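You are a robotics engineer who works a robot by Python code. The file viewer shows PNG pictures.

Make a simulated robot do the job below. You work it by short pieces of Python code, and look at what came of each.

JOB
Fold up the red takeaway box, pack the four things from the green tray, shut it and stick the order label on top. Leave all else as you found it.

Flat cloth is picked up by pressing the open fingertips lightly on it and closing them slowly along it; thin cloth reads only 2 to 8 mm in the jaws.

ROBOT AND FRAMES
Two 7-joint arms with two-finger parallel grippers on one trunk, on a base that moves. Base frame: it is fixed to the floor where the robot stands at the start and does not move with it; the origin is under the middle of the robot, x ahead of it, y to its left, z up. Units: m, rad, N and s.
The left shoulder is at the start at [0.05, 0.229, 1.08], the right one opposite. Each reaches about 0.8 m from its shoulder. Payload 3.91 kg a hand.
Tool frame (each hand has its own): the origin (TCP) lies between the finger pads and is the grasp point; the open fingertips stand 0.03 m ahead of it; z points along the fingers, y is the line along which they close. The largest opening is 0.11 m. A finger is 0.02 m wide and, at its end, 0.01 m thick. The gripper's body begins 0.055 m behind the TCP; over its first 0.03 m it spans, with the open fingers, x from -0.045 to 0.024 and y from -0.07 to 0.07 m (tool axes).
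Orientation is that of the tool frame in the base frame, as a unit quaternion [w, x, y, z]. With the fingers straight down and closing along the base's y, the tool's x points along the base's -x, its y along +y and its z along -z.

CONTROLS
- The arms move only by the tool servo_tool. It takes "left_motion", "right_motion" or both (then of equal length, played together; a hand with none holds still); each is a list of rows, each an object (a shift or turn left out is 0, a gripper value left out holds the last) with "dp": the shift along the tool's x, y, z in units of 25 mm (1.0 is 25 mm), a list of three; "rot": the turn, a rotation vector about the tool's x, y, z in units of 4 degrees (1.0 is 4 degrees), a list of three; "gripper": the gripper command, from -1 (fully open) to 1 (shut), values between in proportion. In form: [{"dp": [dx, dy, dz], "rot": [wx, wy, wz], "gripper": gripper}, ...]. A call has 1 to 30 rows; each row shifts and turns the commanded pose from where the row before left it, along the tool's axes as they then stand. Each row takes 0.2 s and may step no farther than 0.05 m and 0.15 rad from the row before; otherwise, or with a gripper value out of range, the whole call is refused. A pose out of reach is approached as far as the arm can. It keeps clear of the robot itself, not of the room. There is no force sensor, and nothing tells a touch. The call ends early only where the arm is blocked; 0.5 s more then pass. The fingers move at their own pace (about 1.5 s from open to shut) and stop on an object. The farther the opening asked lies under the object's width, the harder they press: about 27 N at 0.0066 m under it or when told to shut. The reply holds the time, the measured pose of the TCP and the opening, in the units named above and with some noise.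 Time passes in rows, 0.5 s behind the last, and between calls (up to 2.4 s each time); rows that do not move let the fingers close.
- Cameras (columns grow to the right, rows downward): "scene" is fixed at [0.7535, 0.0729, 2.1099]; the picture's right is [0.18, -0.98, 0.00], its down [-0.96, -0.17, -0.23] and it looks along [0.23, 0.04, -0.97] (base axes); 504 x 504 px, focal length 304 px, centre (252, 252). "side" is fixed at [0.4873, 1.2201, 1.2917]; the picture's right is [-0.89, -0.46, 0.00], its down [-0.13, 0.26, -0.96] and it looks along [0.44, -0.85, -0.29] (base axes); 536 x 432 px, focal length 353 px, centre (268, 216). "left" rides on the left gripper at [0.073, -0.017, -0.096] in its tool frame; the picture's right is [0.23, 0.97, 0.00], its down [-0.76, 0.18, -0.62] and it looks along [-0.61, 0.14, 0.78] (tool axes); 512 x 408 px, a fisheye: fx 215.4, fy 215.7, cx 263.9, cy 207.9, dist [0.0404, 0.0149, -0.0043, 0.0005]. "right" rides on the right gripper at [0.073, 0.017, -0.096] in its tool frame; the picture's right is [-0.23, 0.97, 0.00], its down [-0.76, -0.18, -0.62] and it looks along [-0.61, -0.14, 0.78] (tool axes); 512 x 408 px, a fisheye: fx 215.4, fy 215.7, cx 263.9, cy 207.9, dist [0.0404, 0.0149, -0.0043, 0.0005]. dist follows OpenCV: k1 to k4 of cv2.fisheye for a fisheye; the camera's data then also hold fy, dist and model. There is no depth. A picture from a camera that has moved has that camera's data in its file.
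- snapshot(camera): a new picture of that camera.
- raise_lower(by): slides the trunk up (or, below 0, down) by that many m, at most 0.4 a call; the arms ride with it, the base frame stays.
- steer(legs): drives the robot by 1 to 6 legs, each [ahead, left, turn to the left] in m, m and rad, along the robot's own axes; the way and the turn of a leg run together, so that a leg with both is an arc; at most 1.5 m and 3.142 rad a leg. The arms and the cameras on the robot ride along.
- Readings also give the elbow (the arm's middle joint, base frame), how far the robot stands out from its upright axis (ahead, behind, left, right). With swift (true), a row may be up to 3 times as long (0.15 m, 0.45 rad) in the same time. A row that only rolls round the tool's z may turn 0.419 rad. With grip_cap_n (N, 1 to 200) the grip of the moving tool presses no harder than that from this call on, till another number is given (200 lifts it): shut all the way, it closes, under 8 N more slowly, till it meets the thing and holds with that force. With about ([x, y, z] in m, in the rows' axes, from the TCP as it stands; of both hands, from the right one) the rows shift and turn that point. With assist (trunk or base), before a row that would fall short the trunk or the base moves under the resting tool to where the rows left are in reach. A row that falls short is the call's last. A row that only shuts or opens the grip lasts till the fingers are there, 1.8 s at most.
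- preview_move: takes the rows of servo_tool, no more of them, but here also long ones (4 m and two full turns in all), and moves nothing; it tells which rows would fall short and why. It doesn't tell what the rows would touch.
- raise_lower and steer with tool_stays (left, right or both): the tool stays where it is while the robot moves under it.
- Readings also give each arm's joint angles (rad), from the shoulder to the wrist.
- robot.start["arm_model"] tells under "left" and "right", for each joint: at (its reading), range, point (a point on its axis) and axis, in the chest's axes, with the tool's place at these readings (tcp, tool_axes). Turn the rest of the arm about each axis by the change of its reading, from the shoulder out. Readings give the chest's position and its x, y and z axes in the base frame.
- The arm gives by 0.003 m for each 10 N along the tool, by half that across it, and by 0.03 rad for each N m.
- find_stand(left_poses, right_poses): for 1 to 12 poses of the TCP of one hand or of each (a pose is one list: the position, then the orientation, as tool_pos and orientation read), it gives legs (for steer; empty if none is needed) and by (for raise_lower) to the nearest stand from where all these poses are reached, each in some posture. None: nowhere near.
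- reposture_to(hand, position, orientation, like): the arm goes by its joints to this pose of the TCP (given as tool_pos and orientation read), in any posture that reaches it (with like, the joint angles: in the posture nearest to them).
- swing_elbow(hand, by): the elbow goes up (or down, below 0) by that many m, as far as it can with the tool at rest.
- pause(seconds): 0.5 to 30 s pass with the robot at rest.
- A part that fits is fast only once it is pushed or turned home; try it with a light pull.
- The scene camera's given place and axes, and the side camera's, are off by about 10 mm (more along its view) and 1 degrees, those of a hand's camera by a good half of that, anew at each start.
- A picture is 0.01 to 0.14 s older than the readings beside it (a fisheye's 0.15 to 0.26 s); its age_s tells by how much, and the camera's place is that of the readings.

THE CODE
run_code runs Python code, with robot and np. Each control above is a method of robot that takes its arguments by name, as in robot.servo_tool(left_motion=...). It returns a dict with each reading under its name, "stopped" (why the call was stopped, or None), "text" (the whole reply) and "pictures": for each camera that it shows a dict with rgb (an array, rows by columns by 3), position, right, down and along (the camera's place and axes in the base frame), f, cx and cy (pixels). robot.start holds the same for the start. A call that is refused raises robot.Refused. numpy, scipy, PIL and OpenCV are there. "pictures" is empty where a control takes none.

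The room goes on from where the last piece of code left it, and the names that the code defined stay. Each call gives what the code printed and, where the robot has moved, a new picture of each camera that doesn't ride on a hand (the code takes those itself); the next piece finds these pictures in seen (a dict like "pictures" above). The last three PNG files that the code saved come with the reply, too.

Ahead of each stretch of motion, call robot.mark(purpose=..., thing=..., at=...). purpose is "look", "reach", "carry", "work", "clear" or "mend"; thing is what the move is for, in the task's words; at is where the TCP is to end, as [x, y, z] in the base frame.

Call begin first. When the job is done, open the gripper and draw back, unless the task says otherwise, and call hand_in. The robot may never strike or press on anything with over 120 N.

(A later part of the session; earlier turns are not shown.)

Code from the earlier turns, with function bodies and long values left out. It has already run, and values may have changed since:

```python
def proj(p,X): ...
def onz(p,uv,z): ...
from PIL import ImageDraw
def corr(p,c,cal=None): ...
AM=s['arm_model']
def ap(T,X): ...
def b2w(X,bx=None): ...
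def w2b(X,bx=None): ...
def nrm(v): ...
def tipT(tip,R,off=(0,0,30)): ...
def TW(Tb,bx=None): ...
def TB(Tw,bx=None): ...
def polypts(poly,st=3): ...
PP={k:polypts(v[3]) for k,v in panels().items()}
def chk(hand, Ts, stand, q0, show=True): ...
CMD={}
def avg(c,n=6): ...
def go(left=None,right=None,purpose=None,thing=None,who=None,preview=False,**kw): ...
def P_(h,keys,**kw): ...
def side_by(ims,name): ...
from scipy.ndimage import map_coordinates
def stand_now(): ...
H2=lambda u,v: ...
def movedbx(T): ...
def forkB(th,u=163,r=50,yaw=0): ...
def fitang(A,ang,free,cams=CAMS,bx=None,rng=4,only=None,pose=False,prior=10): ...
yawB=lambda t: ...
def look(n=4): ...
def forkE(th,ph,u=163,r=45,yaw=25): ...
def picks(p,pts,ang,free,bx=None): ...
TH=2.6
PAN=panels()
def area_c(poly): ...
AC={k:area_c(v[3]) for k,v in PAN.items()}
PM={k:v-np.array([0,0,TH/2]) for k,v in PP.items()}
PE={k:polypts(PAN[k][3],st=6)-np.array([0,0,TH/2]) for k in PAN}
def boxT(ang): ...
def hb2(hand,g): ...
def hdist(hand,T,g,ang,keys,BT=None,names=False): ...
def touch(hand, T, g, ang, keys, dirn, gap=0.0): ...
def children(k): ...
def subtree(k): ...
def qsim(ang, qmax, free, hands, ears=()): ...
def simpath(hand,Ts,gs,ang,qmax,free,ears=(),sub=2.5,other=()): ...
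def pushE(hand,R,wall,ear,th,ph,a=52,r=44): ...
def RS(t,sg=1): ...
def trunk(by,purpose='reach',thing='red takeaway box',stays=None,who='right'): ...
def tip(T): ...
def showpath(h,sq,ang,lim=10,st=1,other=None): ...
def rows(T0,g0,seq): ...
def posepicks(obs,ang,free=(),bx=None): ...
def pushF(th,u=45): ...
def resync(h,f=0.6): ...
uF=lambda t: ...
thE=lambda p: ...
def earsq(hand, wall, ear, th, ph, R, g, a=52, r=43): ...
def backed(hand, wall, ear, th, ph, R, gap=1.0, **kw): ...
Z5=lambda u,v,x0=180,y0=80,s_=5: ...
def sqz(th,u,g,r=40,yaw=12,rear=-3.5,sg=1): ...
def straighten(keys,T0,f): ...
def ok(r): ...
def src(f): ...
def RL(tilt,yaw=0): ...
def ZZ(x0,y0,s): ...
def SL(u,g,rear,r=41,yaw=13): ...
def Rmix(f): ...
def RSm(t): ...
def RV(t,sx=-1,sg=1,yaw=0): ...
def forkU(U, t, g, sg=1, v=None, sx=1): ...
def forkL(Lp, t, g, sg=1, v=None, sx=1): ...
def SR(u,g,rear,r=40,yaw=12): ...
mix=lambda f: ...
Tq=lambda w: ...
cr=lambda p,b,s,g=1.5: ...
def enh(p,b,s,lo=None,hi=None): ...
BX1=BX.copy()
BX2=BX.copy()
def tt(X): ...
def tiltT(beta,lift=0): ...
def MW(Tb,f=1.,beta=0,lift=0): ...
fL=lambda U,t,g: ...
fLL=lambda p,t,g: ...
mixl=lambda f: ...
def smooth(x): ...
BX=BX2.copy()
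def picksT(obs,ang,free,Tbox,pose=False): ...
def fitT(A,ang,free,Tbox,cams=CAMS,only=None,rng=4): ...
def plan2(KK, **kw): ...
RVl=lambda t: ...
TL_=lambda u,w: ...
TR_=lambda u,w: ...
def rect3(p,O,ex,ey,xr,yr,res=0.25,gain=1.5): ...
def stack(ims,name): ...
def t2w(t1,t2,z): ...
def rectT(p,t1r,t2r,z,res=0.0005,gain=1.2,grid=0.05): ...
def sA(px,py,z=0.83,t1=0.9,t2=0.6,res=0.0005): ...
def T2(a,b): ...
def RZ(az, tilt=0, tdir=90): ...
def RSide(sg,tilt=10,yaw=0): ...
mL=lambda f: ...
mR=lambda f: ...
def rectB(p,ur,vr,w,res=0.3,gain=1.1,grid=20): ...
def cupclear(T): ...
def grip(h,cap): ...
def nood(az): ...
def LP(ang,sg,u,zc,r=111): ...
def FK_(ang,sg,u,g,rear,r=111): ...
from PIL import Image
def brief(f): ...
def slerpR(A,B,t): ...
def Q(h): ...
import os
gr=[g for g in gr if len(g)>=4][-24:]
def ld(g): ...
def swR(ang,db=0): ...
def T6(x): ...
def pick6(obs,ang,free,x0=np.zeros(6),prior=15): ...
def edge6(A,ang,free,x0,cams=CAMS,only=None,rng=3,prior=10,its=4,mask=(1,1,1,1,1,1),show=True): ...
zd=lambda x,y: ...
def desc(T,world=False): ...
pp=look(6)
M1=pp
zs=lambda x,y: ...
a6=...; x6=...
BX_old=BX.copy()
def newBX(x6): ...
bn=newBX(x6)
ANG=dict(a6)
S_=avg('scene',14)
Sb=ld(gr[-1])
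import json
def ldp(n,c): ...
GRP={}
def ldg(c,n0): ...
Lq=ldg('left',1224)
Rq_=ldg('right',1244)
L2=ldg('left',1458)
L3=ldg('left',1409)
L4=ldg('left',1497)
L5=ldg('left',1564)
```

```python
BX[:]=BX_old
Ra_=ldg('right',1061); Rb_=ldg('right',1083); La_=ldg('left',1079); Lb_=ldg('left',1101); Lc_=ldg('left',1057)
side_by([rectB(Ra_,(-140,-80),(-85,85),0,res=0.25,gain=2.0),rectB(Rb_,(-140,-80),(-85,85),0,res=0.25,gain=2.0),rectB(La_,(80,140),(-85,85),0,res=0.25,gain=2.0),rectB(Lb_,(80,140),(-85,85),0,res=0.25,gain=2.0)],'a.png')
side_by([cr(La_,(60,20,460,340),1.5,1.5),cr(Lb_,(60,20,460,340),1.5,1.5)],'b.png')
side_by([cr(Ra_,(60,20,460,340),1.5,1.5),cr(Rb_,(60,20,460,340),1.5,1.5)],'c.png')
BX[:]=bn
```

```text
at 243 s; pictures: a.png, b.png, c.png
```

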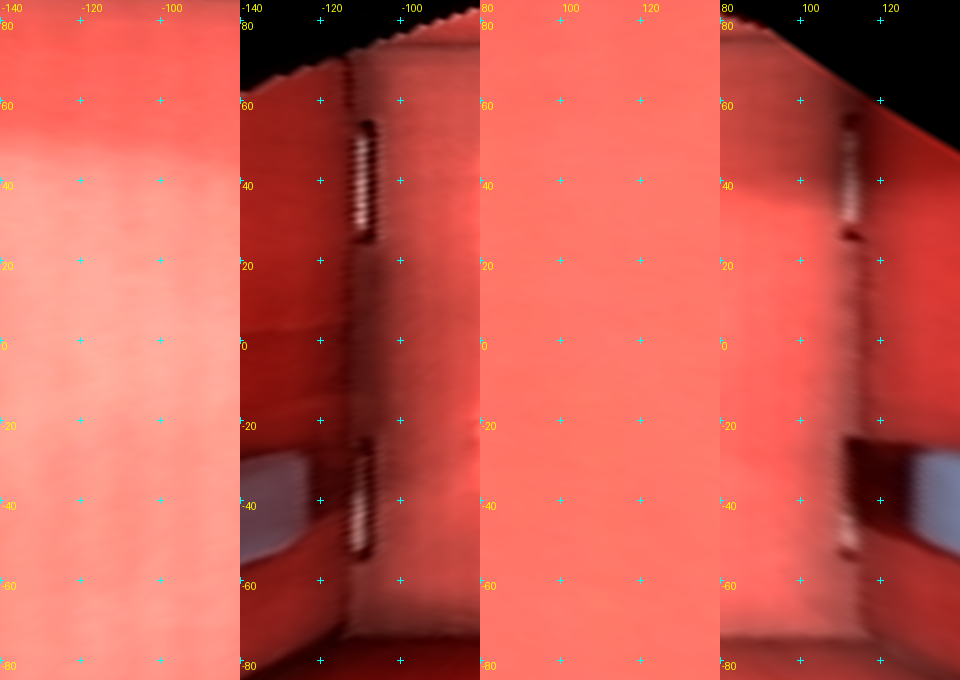

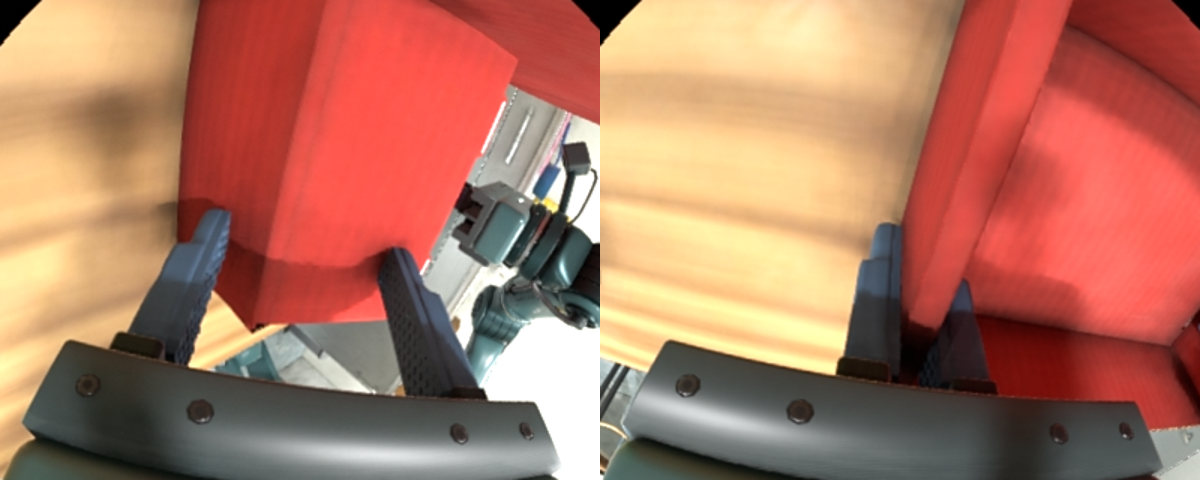

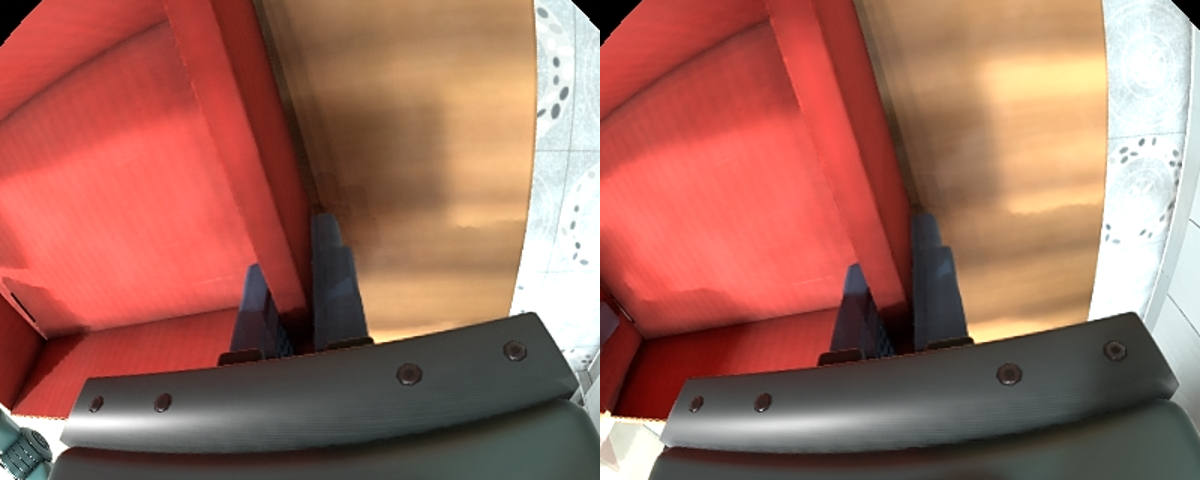

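```python
BX[:]=BX_old
def samp(p,X):
    uv=proj(corr(p,p['name']),b2w(X.reshape(-1,3)))
    return np.stack([map_coordinates(p['rgb'][...,c],[uv[:,1],uv[:,0]],order=3,mode='nearest') for c in range(3)],-1).reshape(X.shape[:-1]+(3,))
def foot(p,sg,wr=(-8,16),res=0.16,U=113.6):
    v=np.arange(-80,80,res); w=np.arange(wr[1],wr[0],-res); V,W=np.meshgrid(v,w); X=np.stack([np.full_like(V,sg*U),V,W],-1); return samp(p,X),v,w
def footim(p,sg,gain=2.2,**k):
    I,v,w=foot(p,sg,**k); return Image.fromarray(np.clip(I*gain,0,255).astype(np.uint8))
def whiteh(p,sg):
    I,v,w=foot(p,sg); L=(np.clip(I,0,255)/255)**2.2; out=[]
    for vc in(-38,42):
        m=np.abs(v-vc)<8; b=(np.abs(v-vc*0.15)<8)
        ex=L[:,m,1].mean(1)-L[:,b,1].mean(1)*1.0; k=np.argmax(ex); s_=np.abs(w-w[k])<4
        Rw=L[(w>w[k]+5)&(w<w[k]+8)][:,m,0].mean(); out.append((round(ex[s_].sum()*0.16/Rw,2),round(w[k],1)))
    return out
sets=[('L pinched',Rb_,-1),('L after',Rq_,-1),('L after',L3,-1),('L after',L2,-1),('L after',L4,-1),('R pinched',Lb_,1),('R after',Lq,1),('R after',L2,1)]
stack([footim(p,sg) for n,p,sg in sets],'a.png')
for n,p,sg in sets: print(n,np.round(w2b(np.array(p['position']))),whiteh(p,sg))
cr(La_,(350,60,410,220),7,1.2).save('b.png')
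BX[:]=bn
```

```text
L pinched [135.  42. 139.] [(np.float64(0.92), np.float64(-1.9)), (np.float64(0.79), np.float64(-2.2))]
L after [145.  42. 198.] [(np.float64(0.98), np.float64(-4.3)), (np.float64(0.78), np.float64(-4.6))]
L after [ 72. -40. 134.] [(np.float64(0.84), np.float64(-2.1)), (np.float64(-0.21), np.float64(-2.4))]
L after [ -1. -68. 236.] [(np.float64(2.35), np.float64(-5.8)), (np.float64(0.1), np.float64(-6.7))]
L after [  73. -102.  134.] [(np.float64(1.06), np.float64(-5.3)), (np.float64(0.22), np.float64(-5.8))]
code177:15: RuntimeWarning: Mean of empty slice.
  Rw=L[(w>w[k]+5)&(w<w[k]+8)][:,m,0].mean(); out.append((round(ex[s_].sum()*0.16/Rw,2),round(w[k],1)))
numpy/_core/_methods.py:144: RuntimeWarning: invalid value encountered in scalar divide
  ret = ret.dtype.type(ret / rcount)
R pinched [-134.   43.  140.] [(np.float64(nan), np.float64(14.2)), (np.float64(-0.83), np.float64(-0.5))]
R after [-145.   43.  201.] [(np.float64(1.46), np.float64(-1.4)), (np.float64(-0.6), np.float64(-0.6))]
R after [ -1. -68. 236.] [(np.float64(-1.37), np.float64(2.6)), (np.float64(-0.86), np.float64(-1.4))]
at 243 s; pictures: a.png, b.png
```

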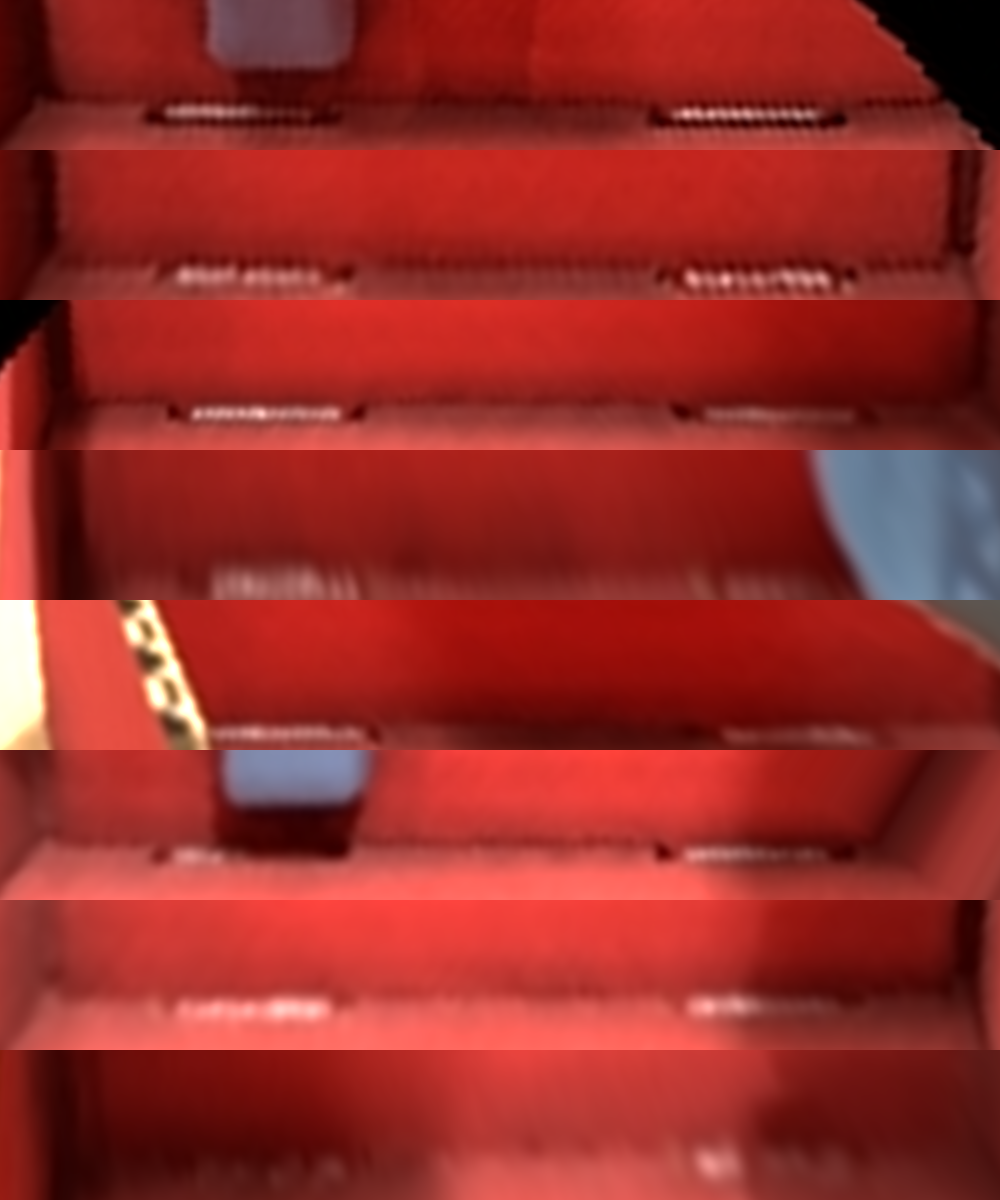

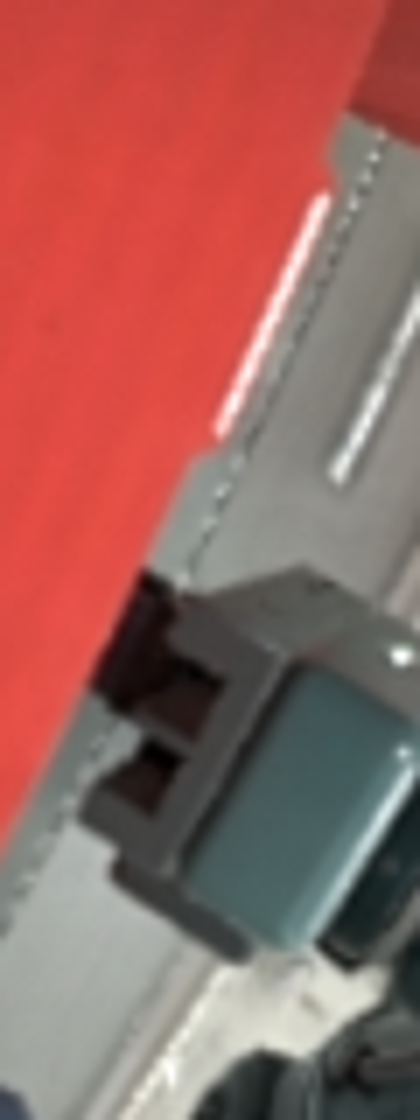

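```python
allp=[]
for c in('left','right'):
    ns=sorted(int(f.split('_')[0]) for f in os.listdir('pics') if f.endswith('_%s.png'%c)); last=None
    for n in ns:
        j=json.load(open('pics/%03d_%s.json'%(n,c))); pos=np.array(j['position'])
        if last is None or np.linalg.norm(pos-last)>0.004: allp.append((n,c,pos,np.array(j['along'])))
        last=pos
print(len(allp))
cardpos=onz(corr(S_,'scene'),np.array([170.,160.]),0.88); print(cardpos)
cardpos=np.array(cardpos).ravel()
d=[(round(np.linalg.norm(p-cardpos),2),round(float(np.degrees(np.arccos(nrm(cardpos-p)@a)))),n,c) for n,c,p,a in allp]
print(sorted(d)[:12])
D_=avg('side',20)
cr(D_,(10,170,190,305),5.6,1.1).save('a.png')
cr(S_,(120,85,225,205),8,1.2).save('b.png')
```

```text
83
[1.3547 0.5424 0.88  ]
[(np.float64(0.52), 92, 1534, 'left'), (np.float64(0.54), 88, 1552, 'left'), (np.float64(0.62), 54, 1491, 'left'), (np.float64(0.66), 161, 1057, 'left'), (np.float64(0.7), 66, 1628, 'left'), (np.float64(0.71), 65, 1574, 'left'), (np.float64(0.71), 66, 1598, 'left'), (np.float64(0.71), 66, 1641, 'left'), (np.float64(0.73), 55, 1387, 'left'), (np.float64(0.74), 50, 1370, 'left'), (np.float64(0.75), 130, 1763, 'left'), (np.float64(0.82), 123, 703, 'left')]
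at 243 s; pictures: a.png, b.png
```

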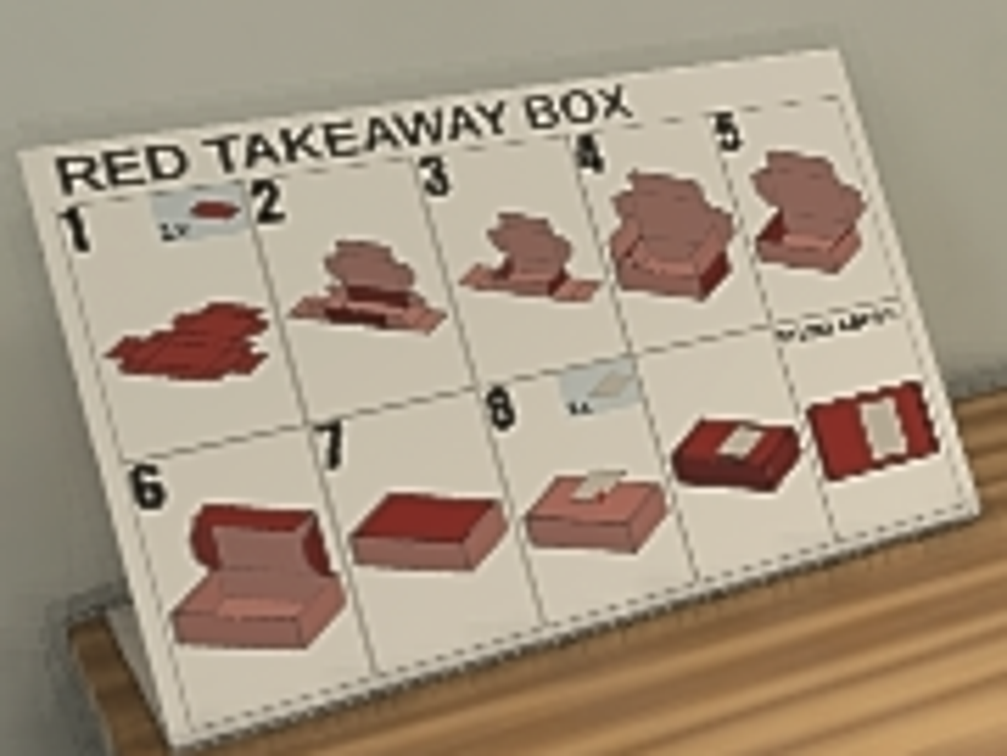

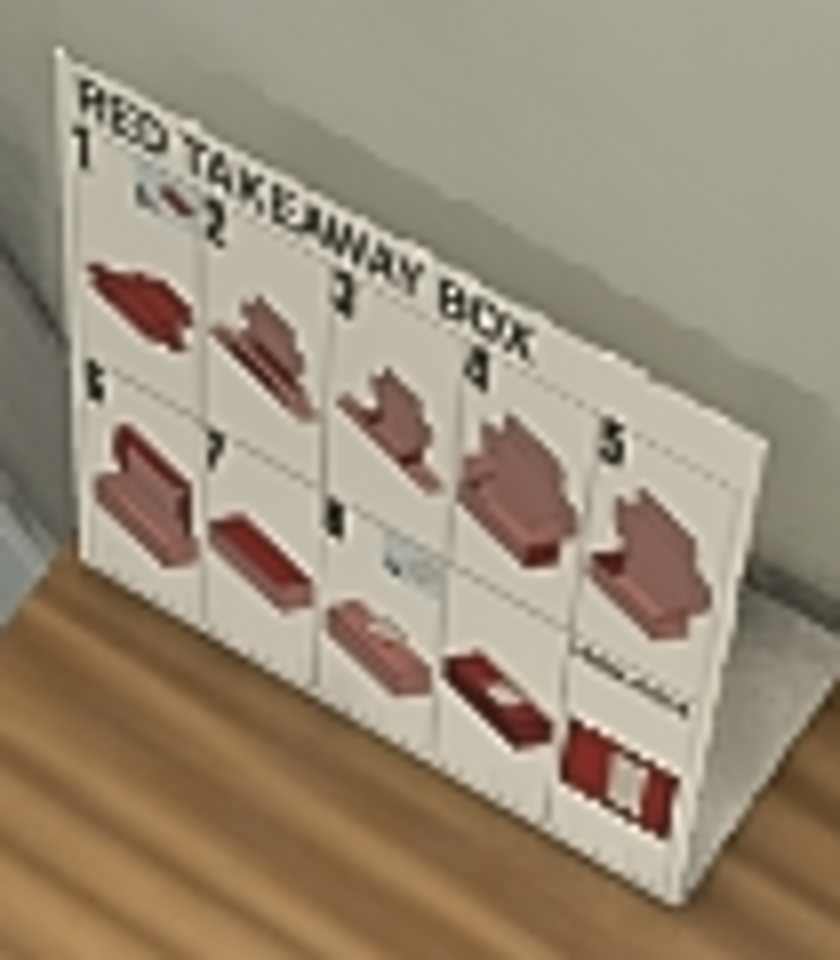

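```python
print([(n,c[0],np.round(w2b(p,BX_old)).astype(int).tolist()) for n,c,p,a in allp if n<1060])
sel=[x for x in allp if x[0]<1060]
ims=[]
for n,c,p,a in sel:
    im=Image.open('pics/%03d_%s.png'%(n,c)).convert('RGB').crop((20,0,492,340)).resize((236,170)); ImageDraw.Draw(im).text((2,2),'%d%s'%(n,c[0]),fill=(255,255,0)); ims.append(im)
def grid(ims,nx,name):
    W,H=ims[0].size; im=Image.new('RGB',(W*nx,H*((len(ims)+nx-1)//nx)))
    for i,x in enumerate(ims): im.paste(x,((i%nx)*W,(i//nx)*H))
    im.save(name)
grid(ims[:25],5,'a.png'); grid(ims[25:],5,'b.png')
```

```text
[(0, 'l', [-188, -395, 289]), (68, 'l', [-21, -141, 290]), (129, 'l', [-46, -255, 69]), (151, 'l', [0, -258, 66]), (173, 'l', [40, -270, 66]), (408, 'l', [41, -269, 212]), (428, 'l', [27, -162, 128]), (452, 'l', [61, -105, 125]), (567, 'l', [-59, -313, 221]), (583, 'l', [19, -225, 168]), (683, 'l', [-227, -4, 144]), (703, 'l', [-247, 5, 143]), (718, 'l', [-137, -23, 137]), (730, 'l', [-80, -153, 185]), (751, 'l', [-80, -100, 164]), (801, 'l', [-85, -157, 184]), (814, 'l', [-82, -101, 166]), (1057, 'l', [-405, 42, 103]), (0, 'r', [143, -391, 312]), (73, 'r', [284, -267, 312]), (134, 'r', [403, 21, 63]), (202, 'r', [363, 60, -18]), (224, 'r', [309, -57, 169]), (267, 'r', [288, -166, 141]), (287, 'r', [308, -49, 168]), (307, 'r', [327, 35, 129]), (323, 'r', [176, -58, 207]), (340, 'r', [200, -58, 206]), (379, 'r', [266, 32, 106]), (395, 'r', [348, 33, 120]), (411, 'r', [347, 34, 269]), (430, 'r', [194, -278, 97]), (442, 'r', [205, -171, 154]), (454, 'r', [212, -204, 130]), (466, 'r', [216, -99, 161]), (478, 'r', [221, -78, 154]), (493, 'r', [294, -90, 168]), (510, 'r', [263, -119, 151]), (522, 'r', [265, -123, 151]), (549, 'r', [324, -106, 149]), (570, 'r', [210, -253, 134]), (606, 'r', [326, 60, 266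]), (621, 'r', [327, 60, 107]), (664, 'r', [252, -41, 134]), (687, 'r', [260, -42, 135]), (707, 'r', [253, -41, 134]), (839, 'r', [371, -51, 130]), (860, 'r', [281, -92, 130]), (881, 'r', [186, -88, 156]), (901, 'r', [192, -86, 156]), (950, 'r', [189, -87, 140])]
at 243 s; pictures: a.png, b.png
```

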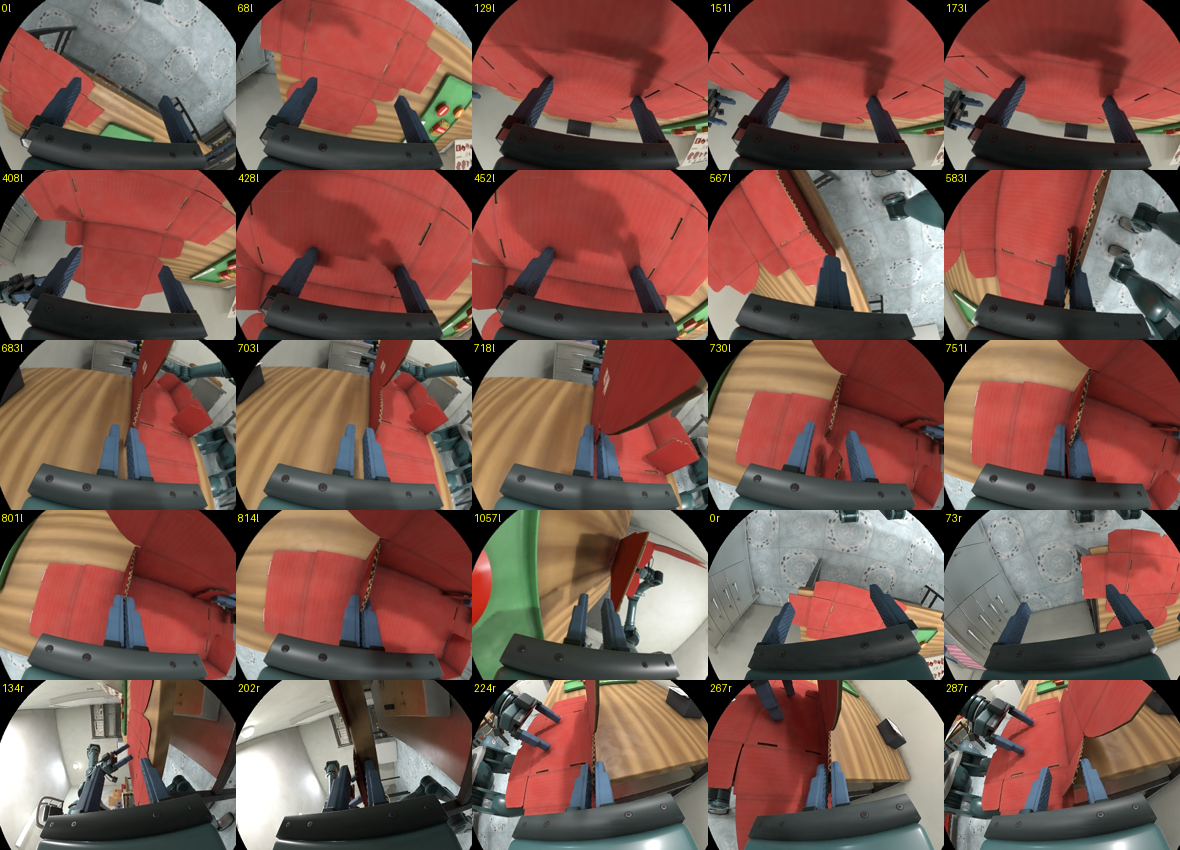

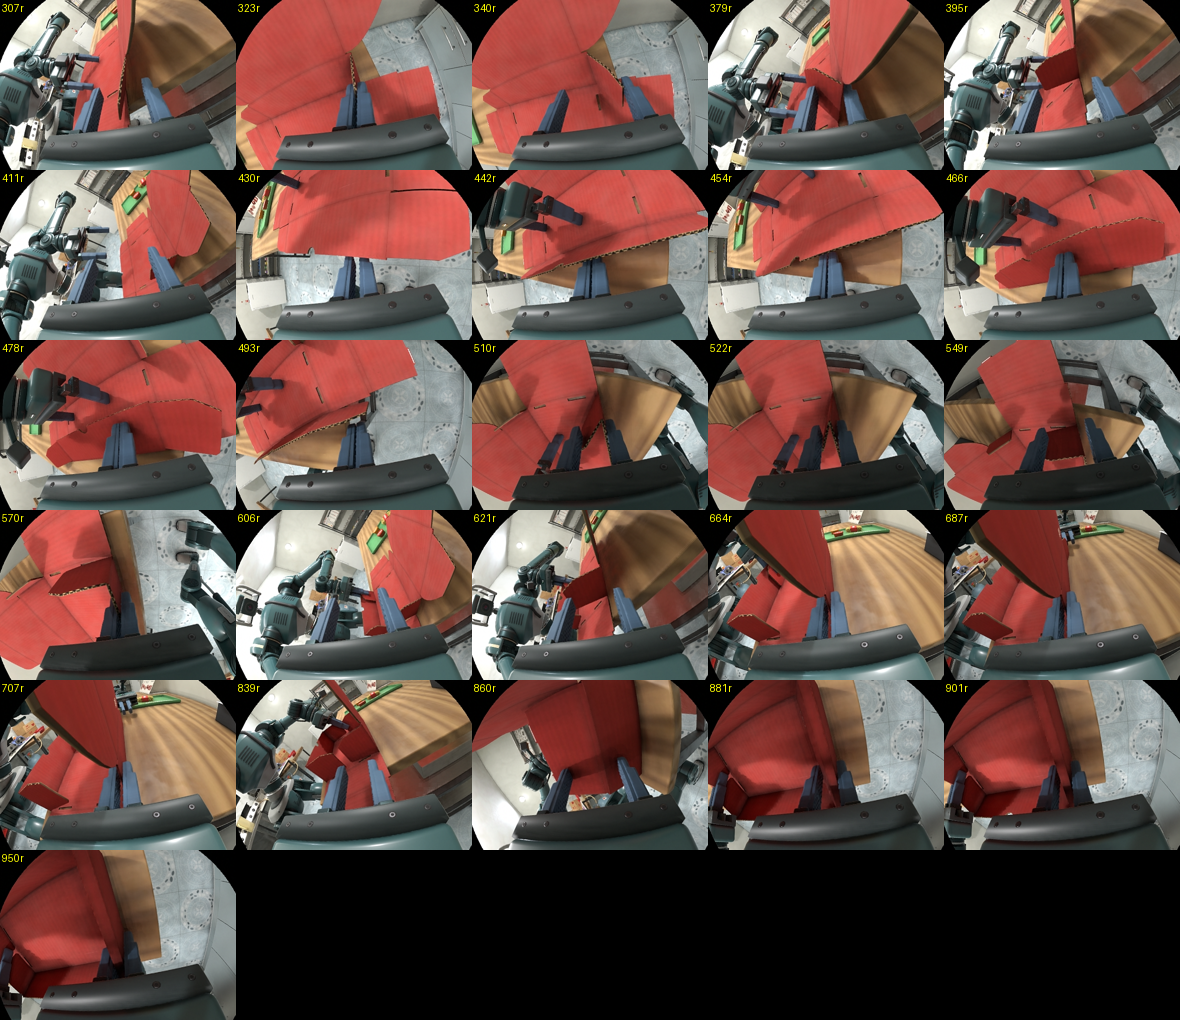

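```python
def ldn(n0,c,k=6):
    P_s=[]
    for n in range(n0,n0+k):
        if os.path.exists('pics/%03d_%s.png'%(n,c)):
            q=ldp(n,c)
            if P_s and np.linalg.norm(q['position']-P_s[0]['position'])>0.003: break
            P_s.append(q)
    p=dict(P_s[-1]); p['rgb']=np.mean([q['rgb'] for q in P_s],0)
    for k_ in('position','right','down','along'): p[k_]=np.mean([q[k_] for q in P_s],0)
    return p
p1=ldn(442,'right');p2=ldn(478,'right');p3=ldn(814,'left');p4=ldn(549,'right');p5=ldn(510,'right'); p6=ldn(267,'right')
side_by([cr(p1,(320,30,380,110),6,1.2),cr(p2,(260,50,320,130),6,1.2),cr(p6,(130,100,220,180),6,1.2)],'a.png')
side_by([cr(p3,(60,70,130,270),5,1.2),cr(p4,(80,0,240,100),5,1.2)],'b.png')
```

```text
at 243 s; pictures: a.png, b.png
```

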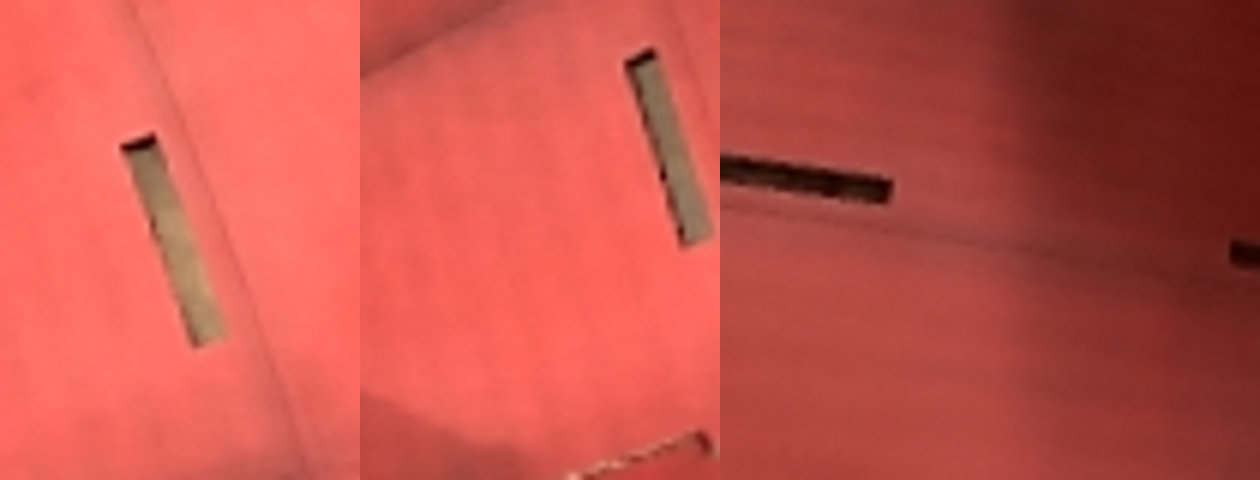

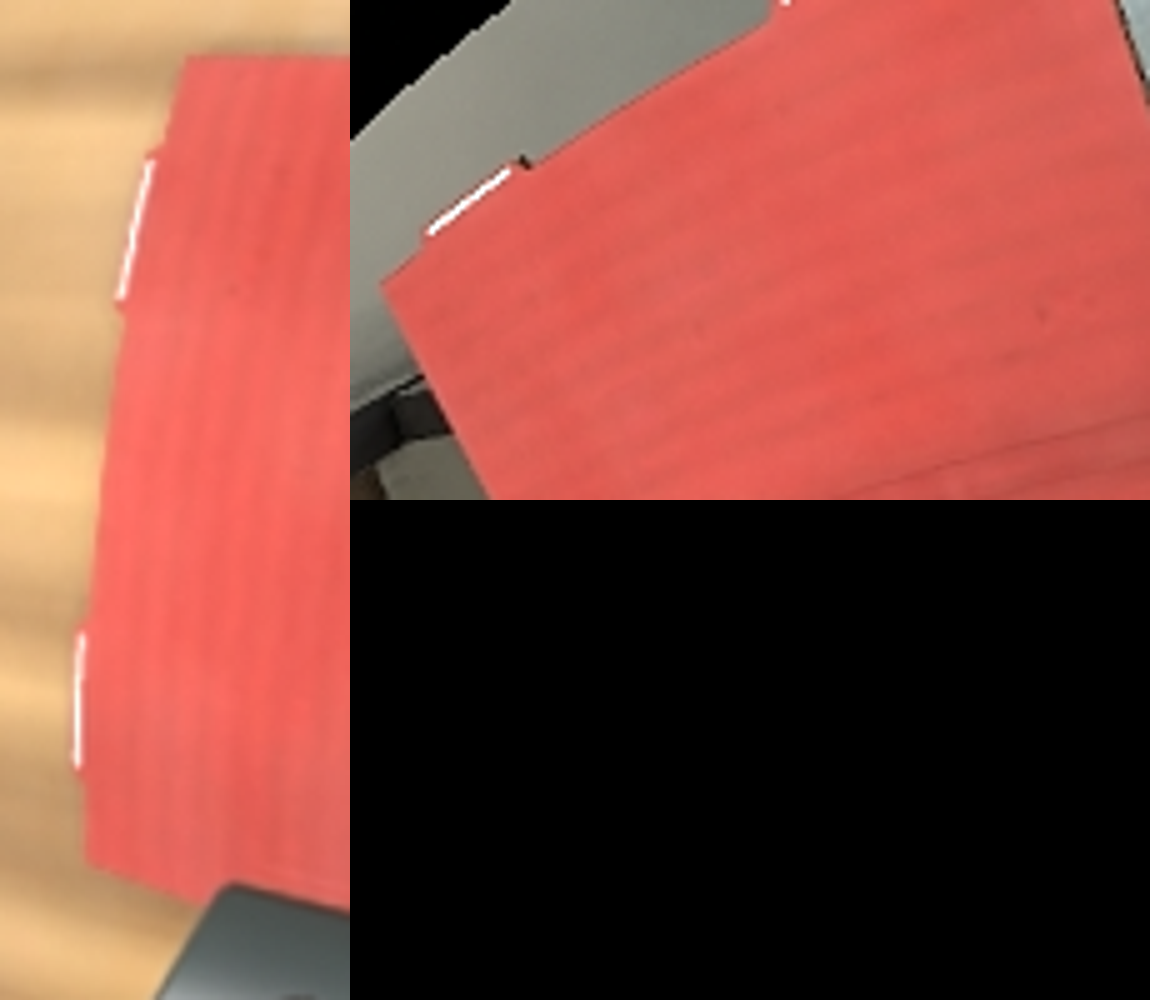

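```python
BX[:]=BX_old
p7=ldn(751,'left',12); p3=ldn(814,'left',12); p8=ldn(730,'left',12); p9=ldn(428,'left',8)
print(BX1,BX2)
ims=[]
for p_ in(p7,p3):
    ims.append(rectB(p_,(-250,-30),(-230,-30),0,res=0.36,gain=1.2))
side_by(ims,'a.png')
BX[:]=bn
```

```text
[ 0.5694 -0.2959  0.8027 -0.4252] [ 0.7034 -0.2907  0.8027 -0.377 ]
at 243 s; pictures: a.png
```

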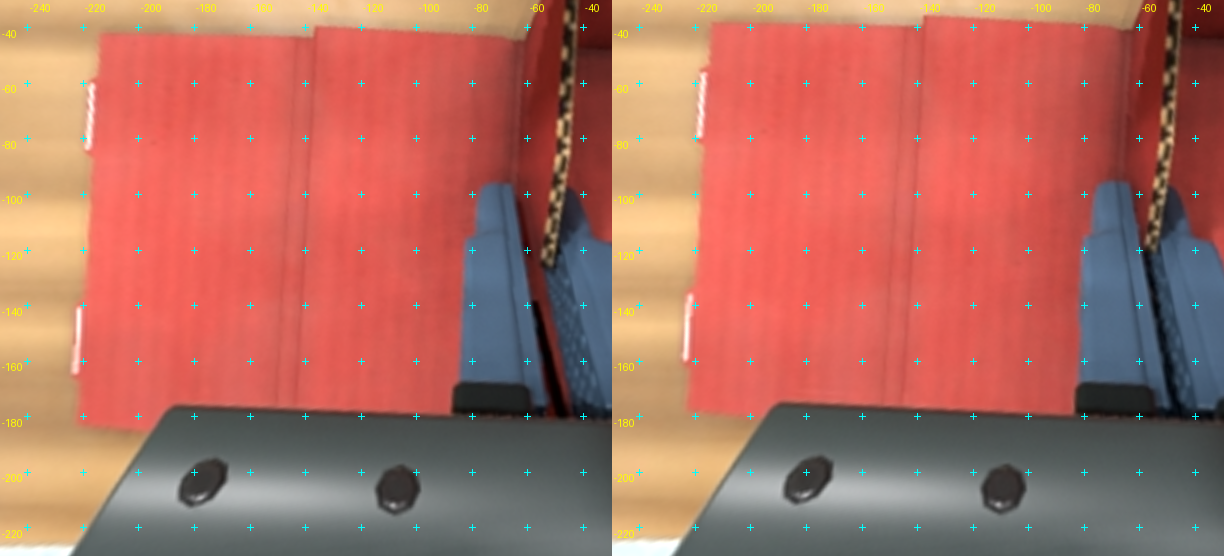

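```python
PAN['iL']=PAN['iL'][:3]+([(-200.5,-74),(-270.9,-70.5),(-270.9,-54),(-273.8,-52),(-273.8,-28),(-270.9,-26),(-270.9,26),(-273.8,28),(-273.8,52),(-270.9,54),(-270.9,70.5),(-200.5,74)],)
PAN['iR']=PAN['iR'][:3]+([(-a,b) for a,b in PAN['iL'][3]],)
for k in('iL','iR'):
    PP[k]=polypts(PAN[k][3]); PM[k]=PP[k]-np.array([0,0,TH/2]); PE[k]=polypts(PAN[k][3],st=6)-np.array([0,0,TH/2]); AC[k]=area_c(PAN[k][3])
ANG.update(B=82.5,lid=1.0,dR=0,tuck=0,dL=2.5)
R0=TB(CMD['right'])[:3,:3]; print(desc(CMD['right'],True),'|',desc(CMD['left'],True))
kR=[(tipT((200,50,178),slerpR(R0,RZ(180),0.18)),20),(tipT((125,-12,150),slerpR(R0,RZ(180),0.62)),35),(tipT((26,-24.5,102),RZ(180)),46),(tipT((14,-24.5,60),RZ(180)),46,0.7)]
sqR=P_('right',kR,mm=34,deg=8,rnd=0.7)
showpath('right',sqR,ANG,lim=25,other=(TB(CMD['left']),3))
go(right=sqR,preview=True)
st=stand_now()
tail=[TW(tipT(p,R)) for p,R in [((14,-24.5,30),RZ(180)),((14,-145,90),RZ(180)),((14,-145,0),RZ(180)),((-15,-3,5),RZ(180)),((-15,-3,36),RZ(225)),((-8,-7,5),RZ(270)),((118,10,80),RZ(270,15,90)),((118,10,18),RZ(270,32,90))]]
o=chk('right',[T for T,g in sqR][::2]+tail,st,Q('right'))
print(AM['right']['range'],AM['left']['range'])
```

```text
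[199.4 133.  178.6] z[-1.   -0.05 -0.  ] x[-0.   0.1  1. ] | [-96.4  99.1 178.8] z[ 1.    0.05 -0.  ] x[-0.   0.1  1. ]
[199. 119. 178.] 3 {} tab 156.6 296
[199.  92. 178.] 10 {'dR': 'f+:23'} tab 165.4 294
[198.  62. 178.] 18 {} tab 167.5 291
[190.  42. 174.] 22 {} tab 164.2 282
[175.  30. 168.] 25 {} tab 159.1 268
[161.  19. 163.] 28 {} tab 154.5 254
[147.   7. 158.] 30 {} tab 150.3 242
[133.  -4. 153.] 33 {} tab 146.5 231
[116. -12. 145.] 36 {} tab 140.3 217
[ 95. -16. 135.] 38 {} tab 131.1 191
[ 74. -18. 124.] 41 {} tab 122.0 153
[ 52. -21. 114.] 43 {} tab 113.4 120
[ 33. -24. 103.] 45 {} tab 103.7 96
[ 21. -24.  86.] 46 {} tab 87.1 85
[ 16. -24.  69.] 46 {'F': 'f-:22'} tab 70.0 82
[ 14. -25.  60.] 46 {'F': 'f-:21'} tab 61.5 80
16 rows; every row is in reach
[ 1.14  0.82 -0.93  0.9  -0.46  1.62 -1.41] err 0.000 0.00 marg 0.39 j6 elb [ 0.26 -0.45 -0.08] wr [ 0.56 -0.47 -0.08]
[ 1.13  1.07 -1.01  1.31 -0.51  1.46 -1.33] err 0.000 0.00 marg 0.55 j6 elb [ 0.2  -0.49 -0.06] wr [ 0.5  -0.46 -0.03]
[ 1.25  1.16 -1.11  1.57 -0.69  1.36 -1.16] err 0.000 0.00 marg 0.65 j6 elb [ 0.19 -0.51 -0.04] wr [ 0.47 -0.42  0.01]
[ 1.4   1.14 -1.22  1.76 -0.92  1.34 -0.92] err 0.000 0.00 marg 0.67 j6 elb [ 0.19 -0.5  -0.02] wr [ 0.45 -0.35  0.04]
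[ 1.57  1.05 -1.35  1.9  -1.12  1.38 -0.66] err 0.000 0.00 marg 0.61 j4 elb [ 0.22 -0.49  0.  ] wr [ 0.43 -0.28  0.07]
[ 1.72  0.82 -1.53  1.93 -1.28  1.42 -0.42] err 0.000 0.00 marg 0.58 j6 elb [ 0.27 -0.44  0.03] wr [ 0.42 -0.18  0.07]
[ 1.84  0.55 -1.7   1.87 -1.33  1.47 -0.24] err 0.000 0.00 marg 0.54 j6 elb [ 0.32 -0.37  0.07] wr [ 0.41 -0.09  0.06]
[ 1.8   0.46 -1.76  1.85 -1.4   1.44 -0.19] err 0.000 0.00 marg 0.57 j6 elb [ 0.33 -0.35  0.06] wr [ 0.41 -0.06  0.02]
[ 1.7   0.45 -1.77  1.84 -1.49  1.4  -0.17] err 0.000 0.00 marg 0.61 j6 elb [ 0.34 -0.35  0.03] wr [ 0.41 -0.06 -0.01]
[ 1.9   0.48 -1.7   2.24 -1.33  1.41  0.18] err 0.000 0.00 marg 0.27 j4 elb [ 0.32 -0.35  0.09] wr [ 0.29 -0.06  0.05]
[ 1.67  0.45 -1.83  2.24 -1.64  1.35  0.24] err 0.000 0.00 marg 0.27 j4 elb [ 0.34 -0.35  0.02] wr [ 0.29 -0.06 -0.04]
[ 1.63  0.34 -1.77  1.69 -1.53  1.39 -0.21] err 0.000 0.00 marg 0.62 j6 elb [ 0.35 -0.32  0.01] wr [ 0.44 -0.03 -0.04]
[ 1.7   0.35 -1.75  1.7  -1.47  1.42 -1.  ] err 0.000 0.00 marg 0.59 j6 elb [ 0.35 -0.32  0.03] wr [ 0.44 -0.03 -0.01]
[ 1.63  0.37 -1.76  1.72 -1.54  1.39 -1.77] err 0.000 0.00 marg 0.62 j6 elb [ 0.35 -0.32  0.01] wr [ 0.43 -0.04 -0.04]
[ 1.79  0.82 -1.73  2.07 -1.69  1.43 -1.85] err 0.000 0.00 marg 0.44 j4 elb [ 0.27 -0.44  0.05] wr [ 0.39 -0.16  0.03]
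[ 1.56  0.86 -1.79  2.27 -2.29  1.36 -1.58] err 0.000 0.00 marg 0.24 j4 elb [ 0.27 -0.45 -0.01] wr [ 0.33 -0.16 -0.06]
[[-1.15192, 2.96706], [-0.40143, 2.56563], [-2.56563, 2.56563], [0.03491, 2.51327], [-2.86234, 2.86234], [-2.00713, 2.00713], [-3.00197, 3.00197]] [[-1.15192, 2.96706], [-0.40143, 2.56563], [-2.56563, 2.56563], [0.03491, 2.51327], [-2.86234, 2.86234], [-2.00713, 2.00713], [-3.00197, 3.00197]]
at 243 s; pictures: scene, side
```

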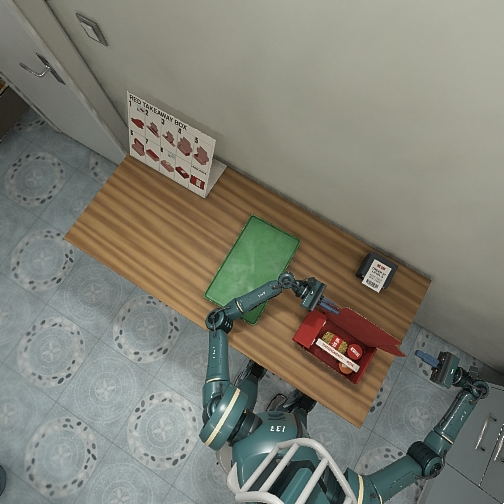

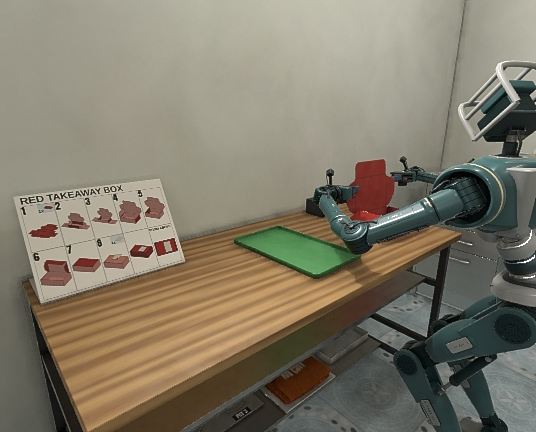

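```python
r=go(right=sqR,purpose='mend',thing='chopsticks',who='right',grip_cap_n=200)
pp=look(6); M2=pp
cr(pp['right'],(40,0,480,340),2.3,1.3).save('a.png')
rectB(pp['right'],(-100,140),(-95,95),27,res=0.25,gain=1.3).save('b.png')
rectB(pp['right'],(-100,140),(-95,95),37,res=0.25,gain=1.0).save('c.png')
```

```text
t=247.1 stopped: None chest [0.3145, -0.0697, 1.0686]
left tcpB [-125.1   96.6  181.3] err [ 1.3 -1.1  2.5] 0.9deg open 2.5 [ 0.93  0.61 -0.8   1.39 -0.7   1.06 -1.21]
right tcpB [ 13.6 -25.   92.1] err [-0.4 -0.5  2.1] 0.3deg open 46.2 [ 1.45  0.46 -1.39  1.85 -1.64  1.72 -0.16]
at 247 s; pictures: scene, side, a.png, b.png, c.png
```

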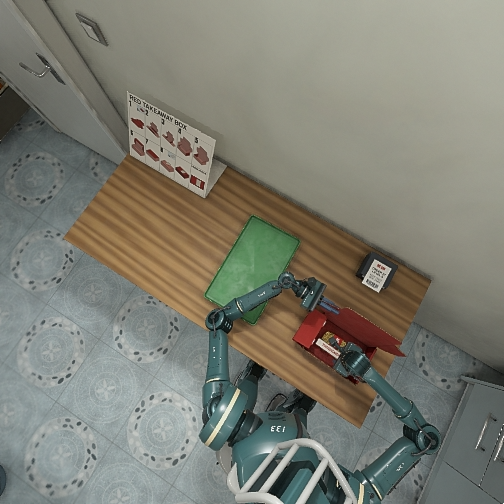

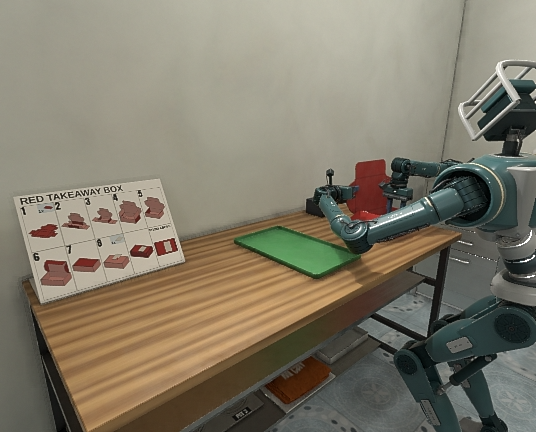

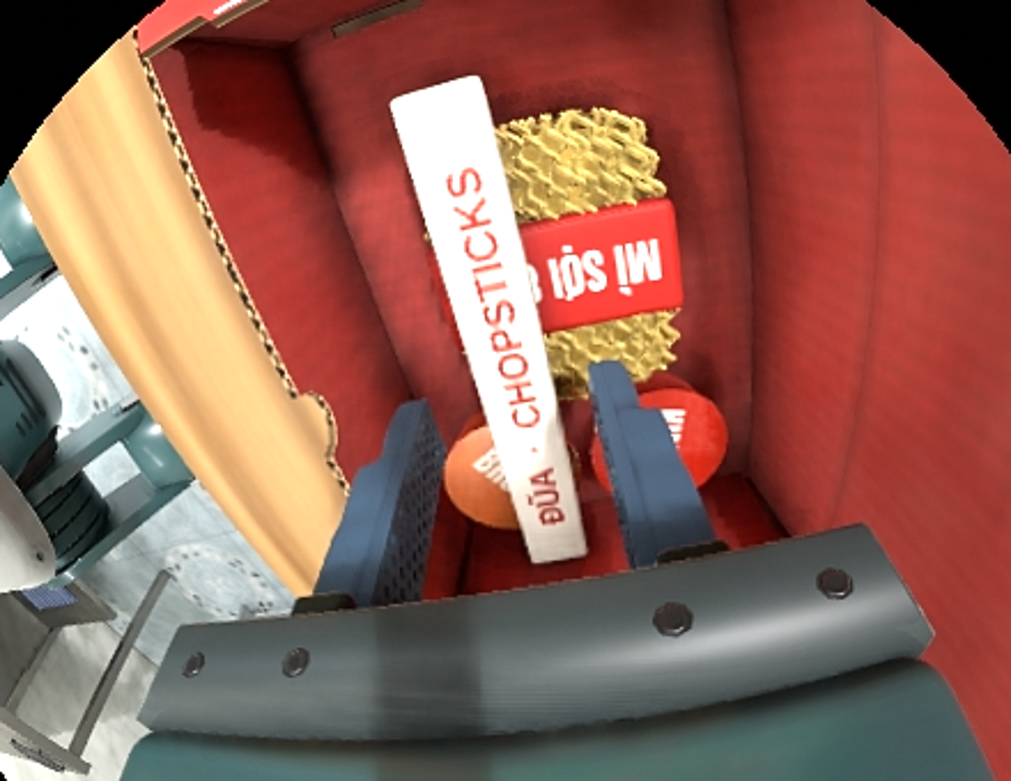

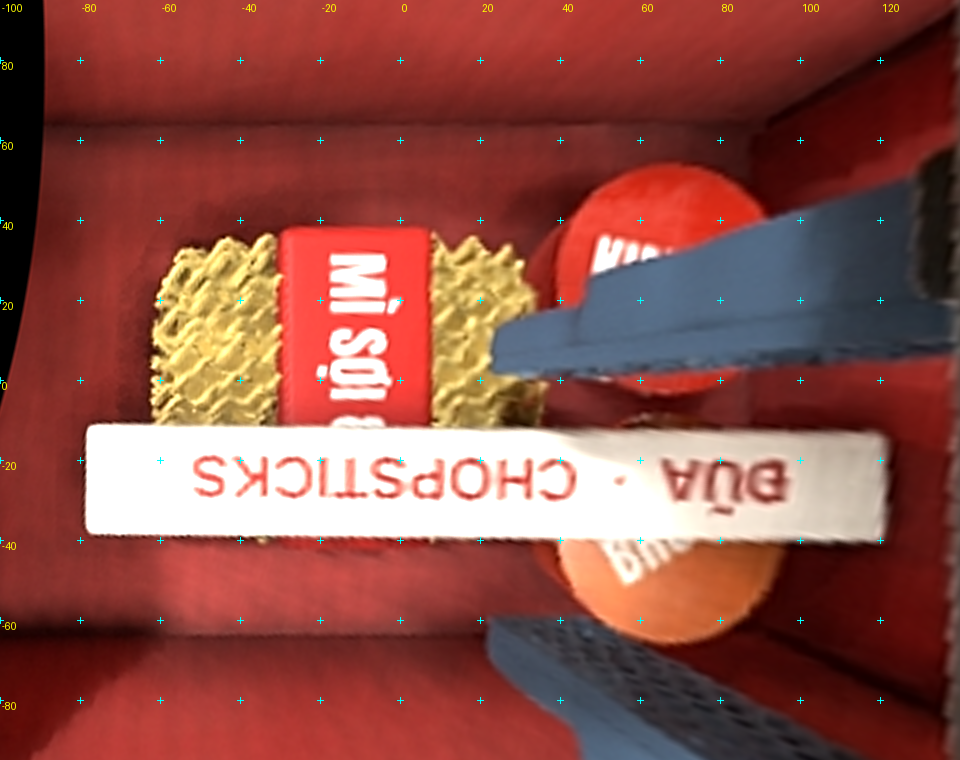

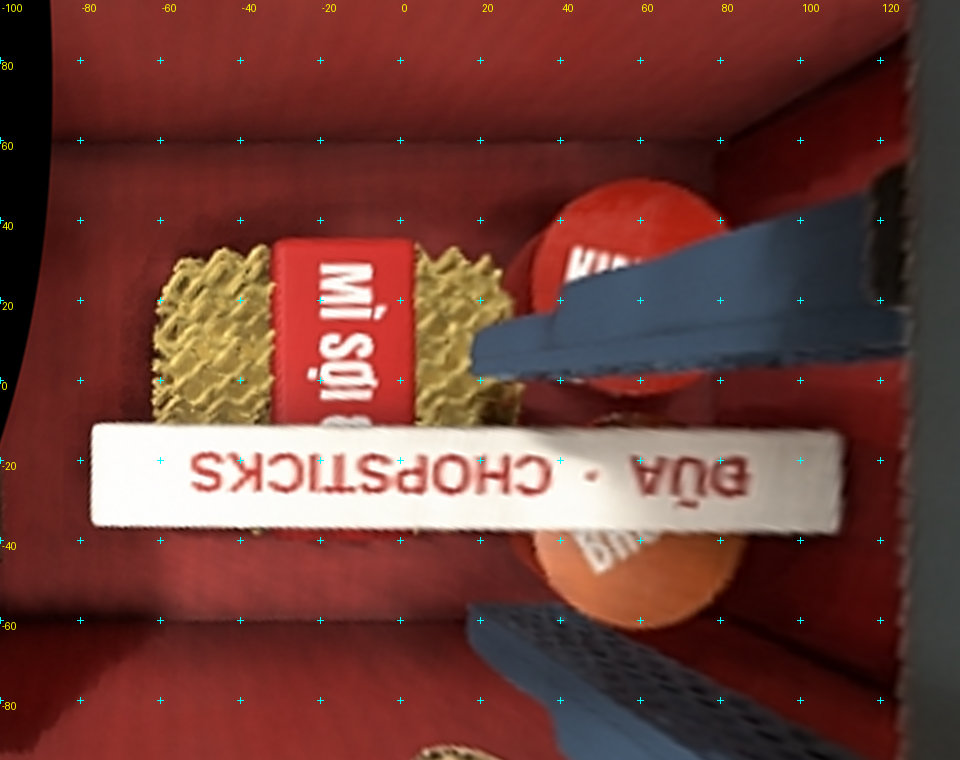

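```python
sq=P_('right',[(tipT((16.5,-24,42),RZ(179.5)),42),(tipT((16.5,-24,28.2),RZ(179.5)),34,0.7)],mm=16)
sq+=[(sq[-1][0],0.)]
r=go(right=sq,purpose='mend',thing='chopsticks',who='right',grip_cap_n=18)
if 21<r['right_opening']*1000<27:
    sq=P_('right',[(tipT((11,-24,50),RZ(180)),0,0.7),(tipT((8,-30,92),RZ(180)),0),(tipT((8,-135,94),RZ(180)),0),(tipT((8,-146,40),RZ(180)),0),(tipT((8,-146,-1.3),RZ(180)),0,0.55)],mm=28,rnd=0.7)
    print([np.round(tip(TB(T))).tolist() for T,g in sq])
    r=go(right=sq,purpose='mend',thing='chopsticks',who='right')
pp=look(4)
cr(pp['right'],(40,0,480,340),2.3,1.1).save('a.png')
rectB(pp['scene'],(-190,150),(-190,120),27,res=0.4,gain=1.4).save('b.png')
```

```text
t=249.2 stopped: None chest [0.3145, -0.0697, 1.0686]
left tcpB [-125.1   96.6  181.3] err [ 1.3 -1.1  2.5] 0.9deg open 2.5 [ 0.93  0.61 -0.8   1.39 -0.7   1.06 -1.21]
right tcpB [ 18.4 -23.9  59.7] err [1.9 0.1 1.5] 0.5deg open 25.0 [ 1.4   0.47 -1.43  1.85 -1.7   1.68 -0.17]
[[14.0, -24.0, 36.0], [11.0, -25.0, 54.0], [9.0, -29.0, 78.0], [8.0, -45.0, 92.0], [8.0, -71.0, 93.0], [8.0, -98.0, 93.0], [8.0, -124.0, 92.0], [8.0, -138.0, 77.0], [8.0, -143.0, 52.0], [8.0, -146.0, 32.0], [8.0, -146.0, 16.0], [8.0, -146.0, 5.0], [8.0, -146.0, -1.0]]
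t=252.2 stopped: None chest [0.3145, -0.0696, 1.0689]
left tcpB [-125.2   96.5  181.3] err [ 1.2 -1.1  2.5] 0.9deg open 2.5 [ 0.94  0.61 -0.8   1.39 -0.69  1.06 -1.21]
right tcpB [   8.  -145.8   30.4] err [0.  0.2 1.7] 0.4deg open 24.9 [ 1.4   0.46 -1.59  2.23 -1.76  1.59  0.23]
at 252 s; pictures: scene, side, a.png, b.png
```

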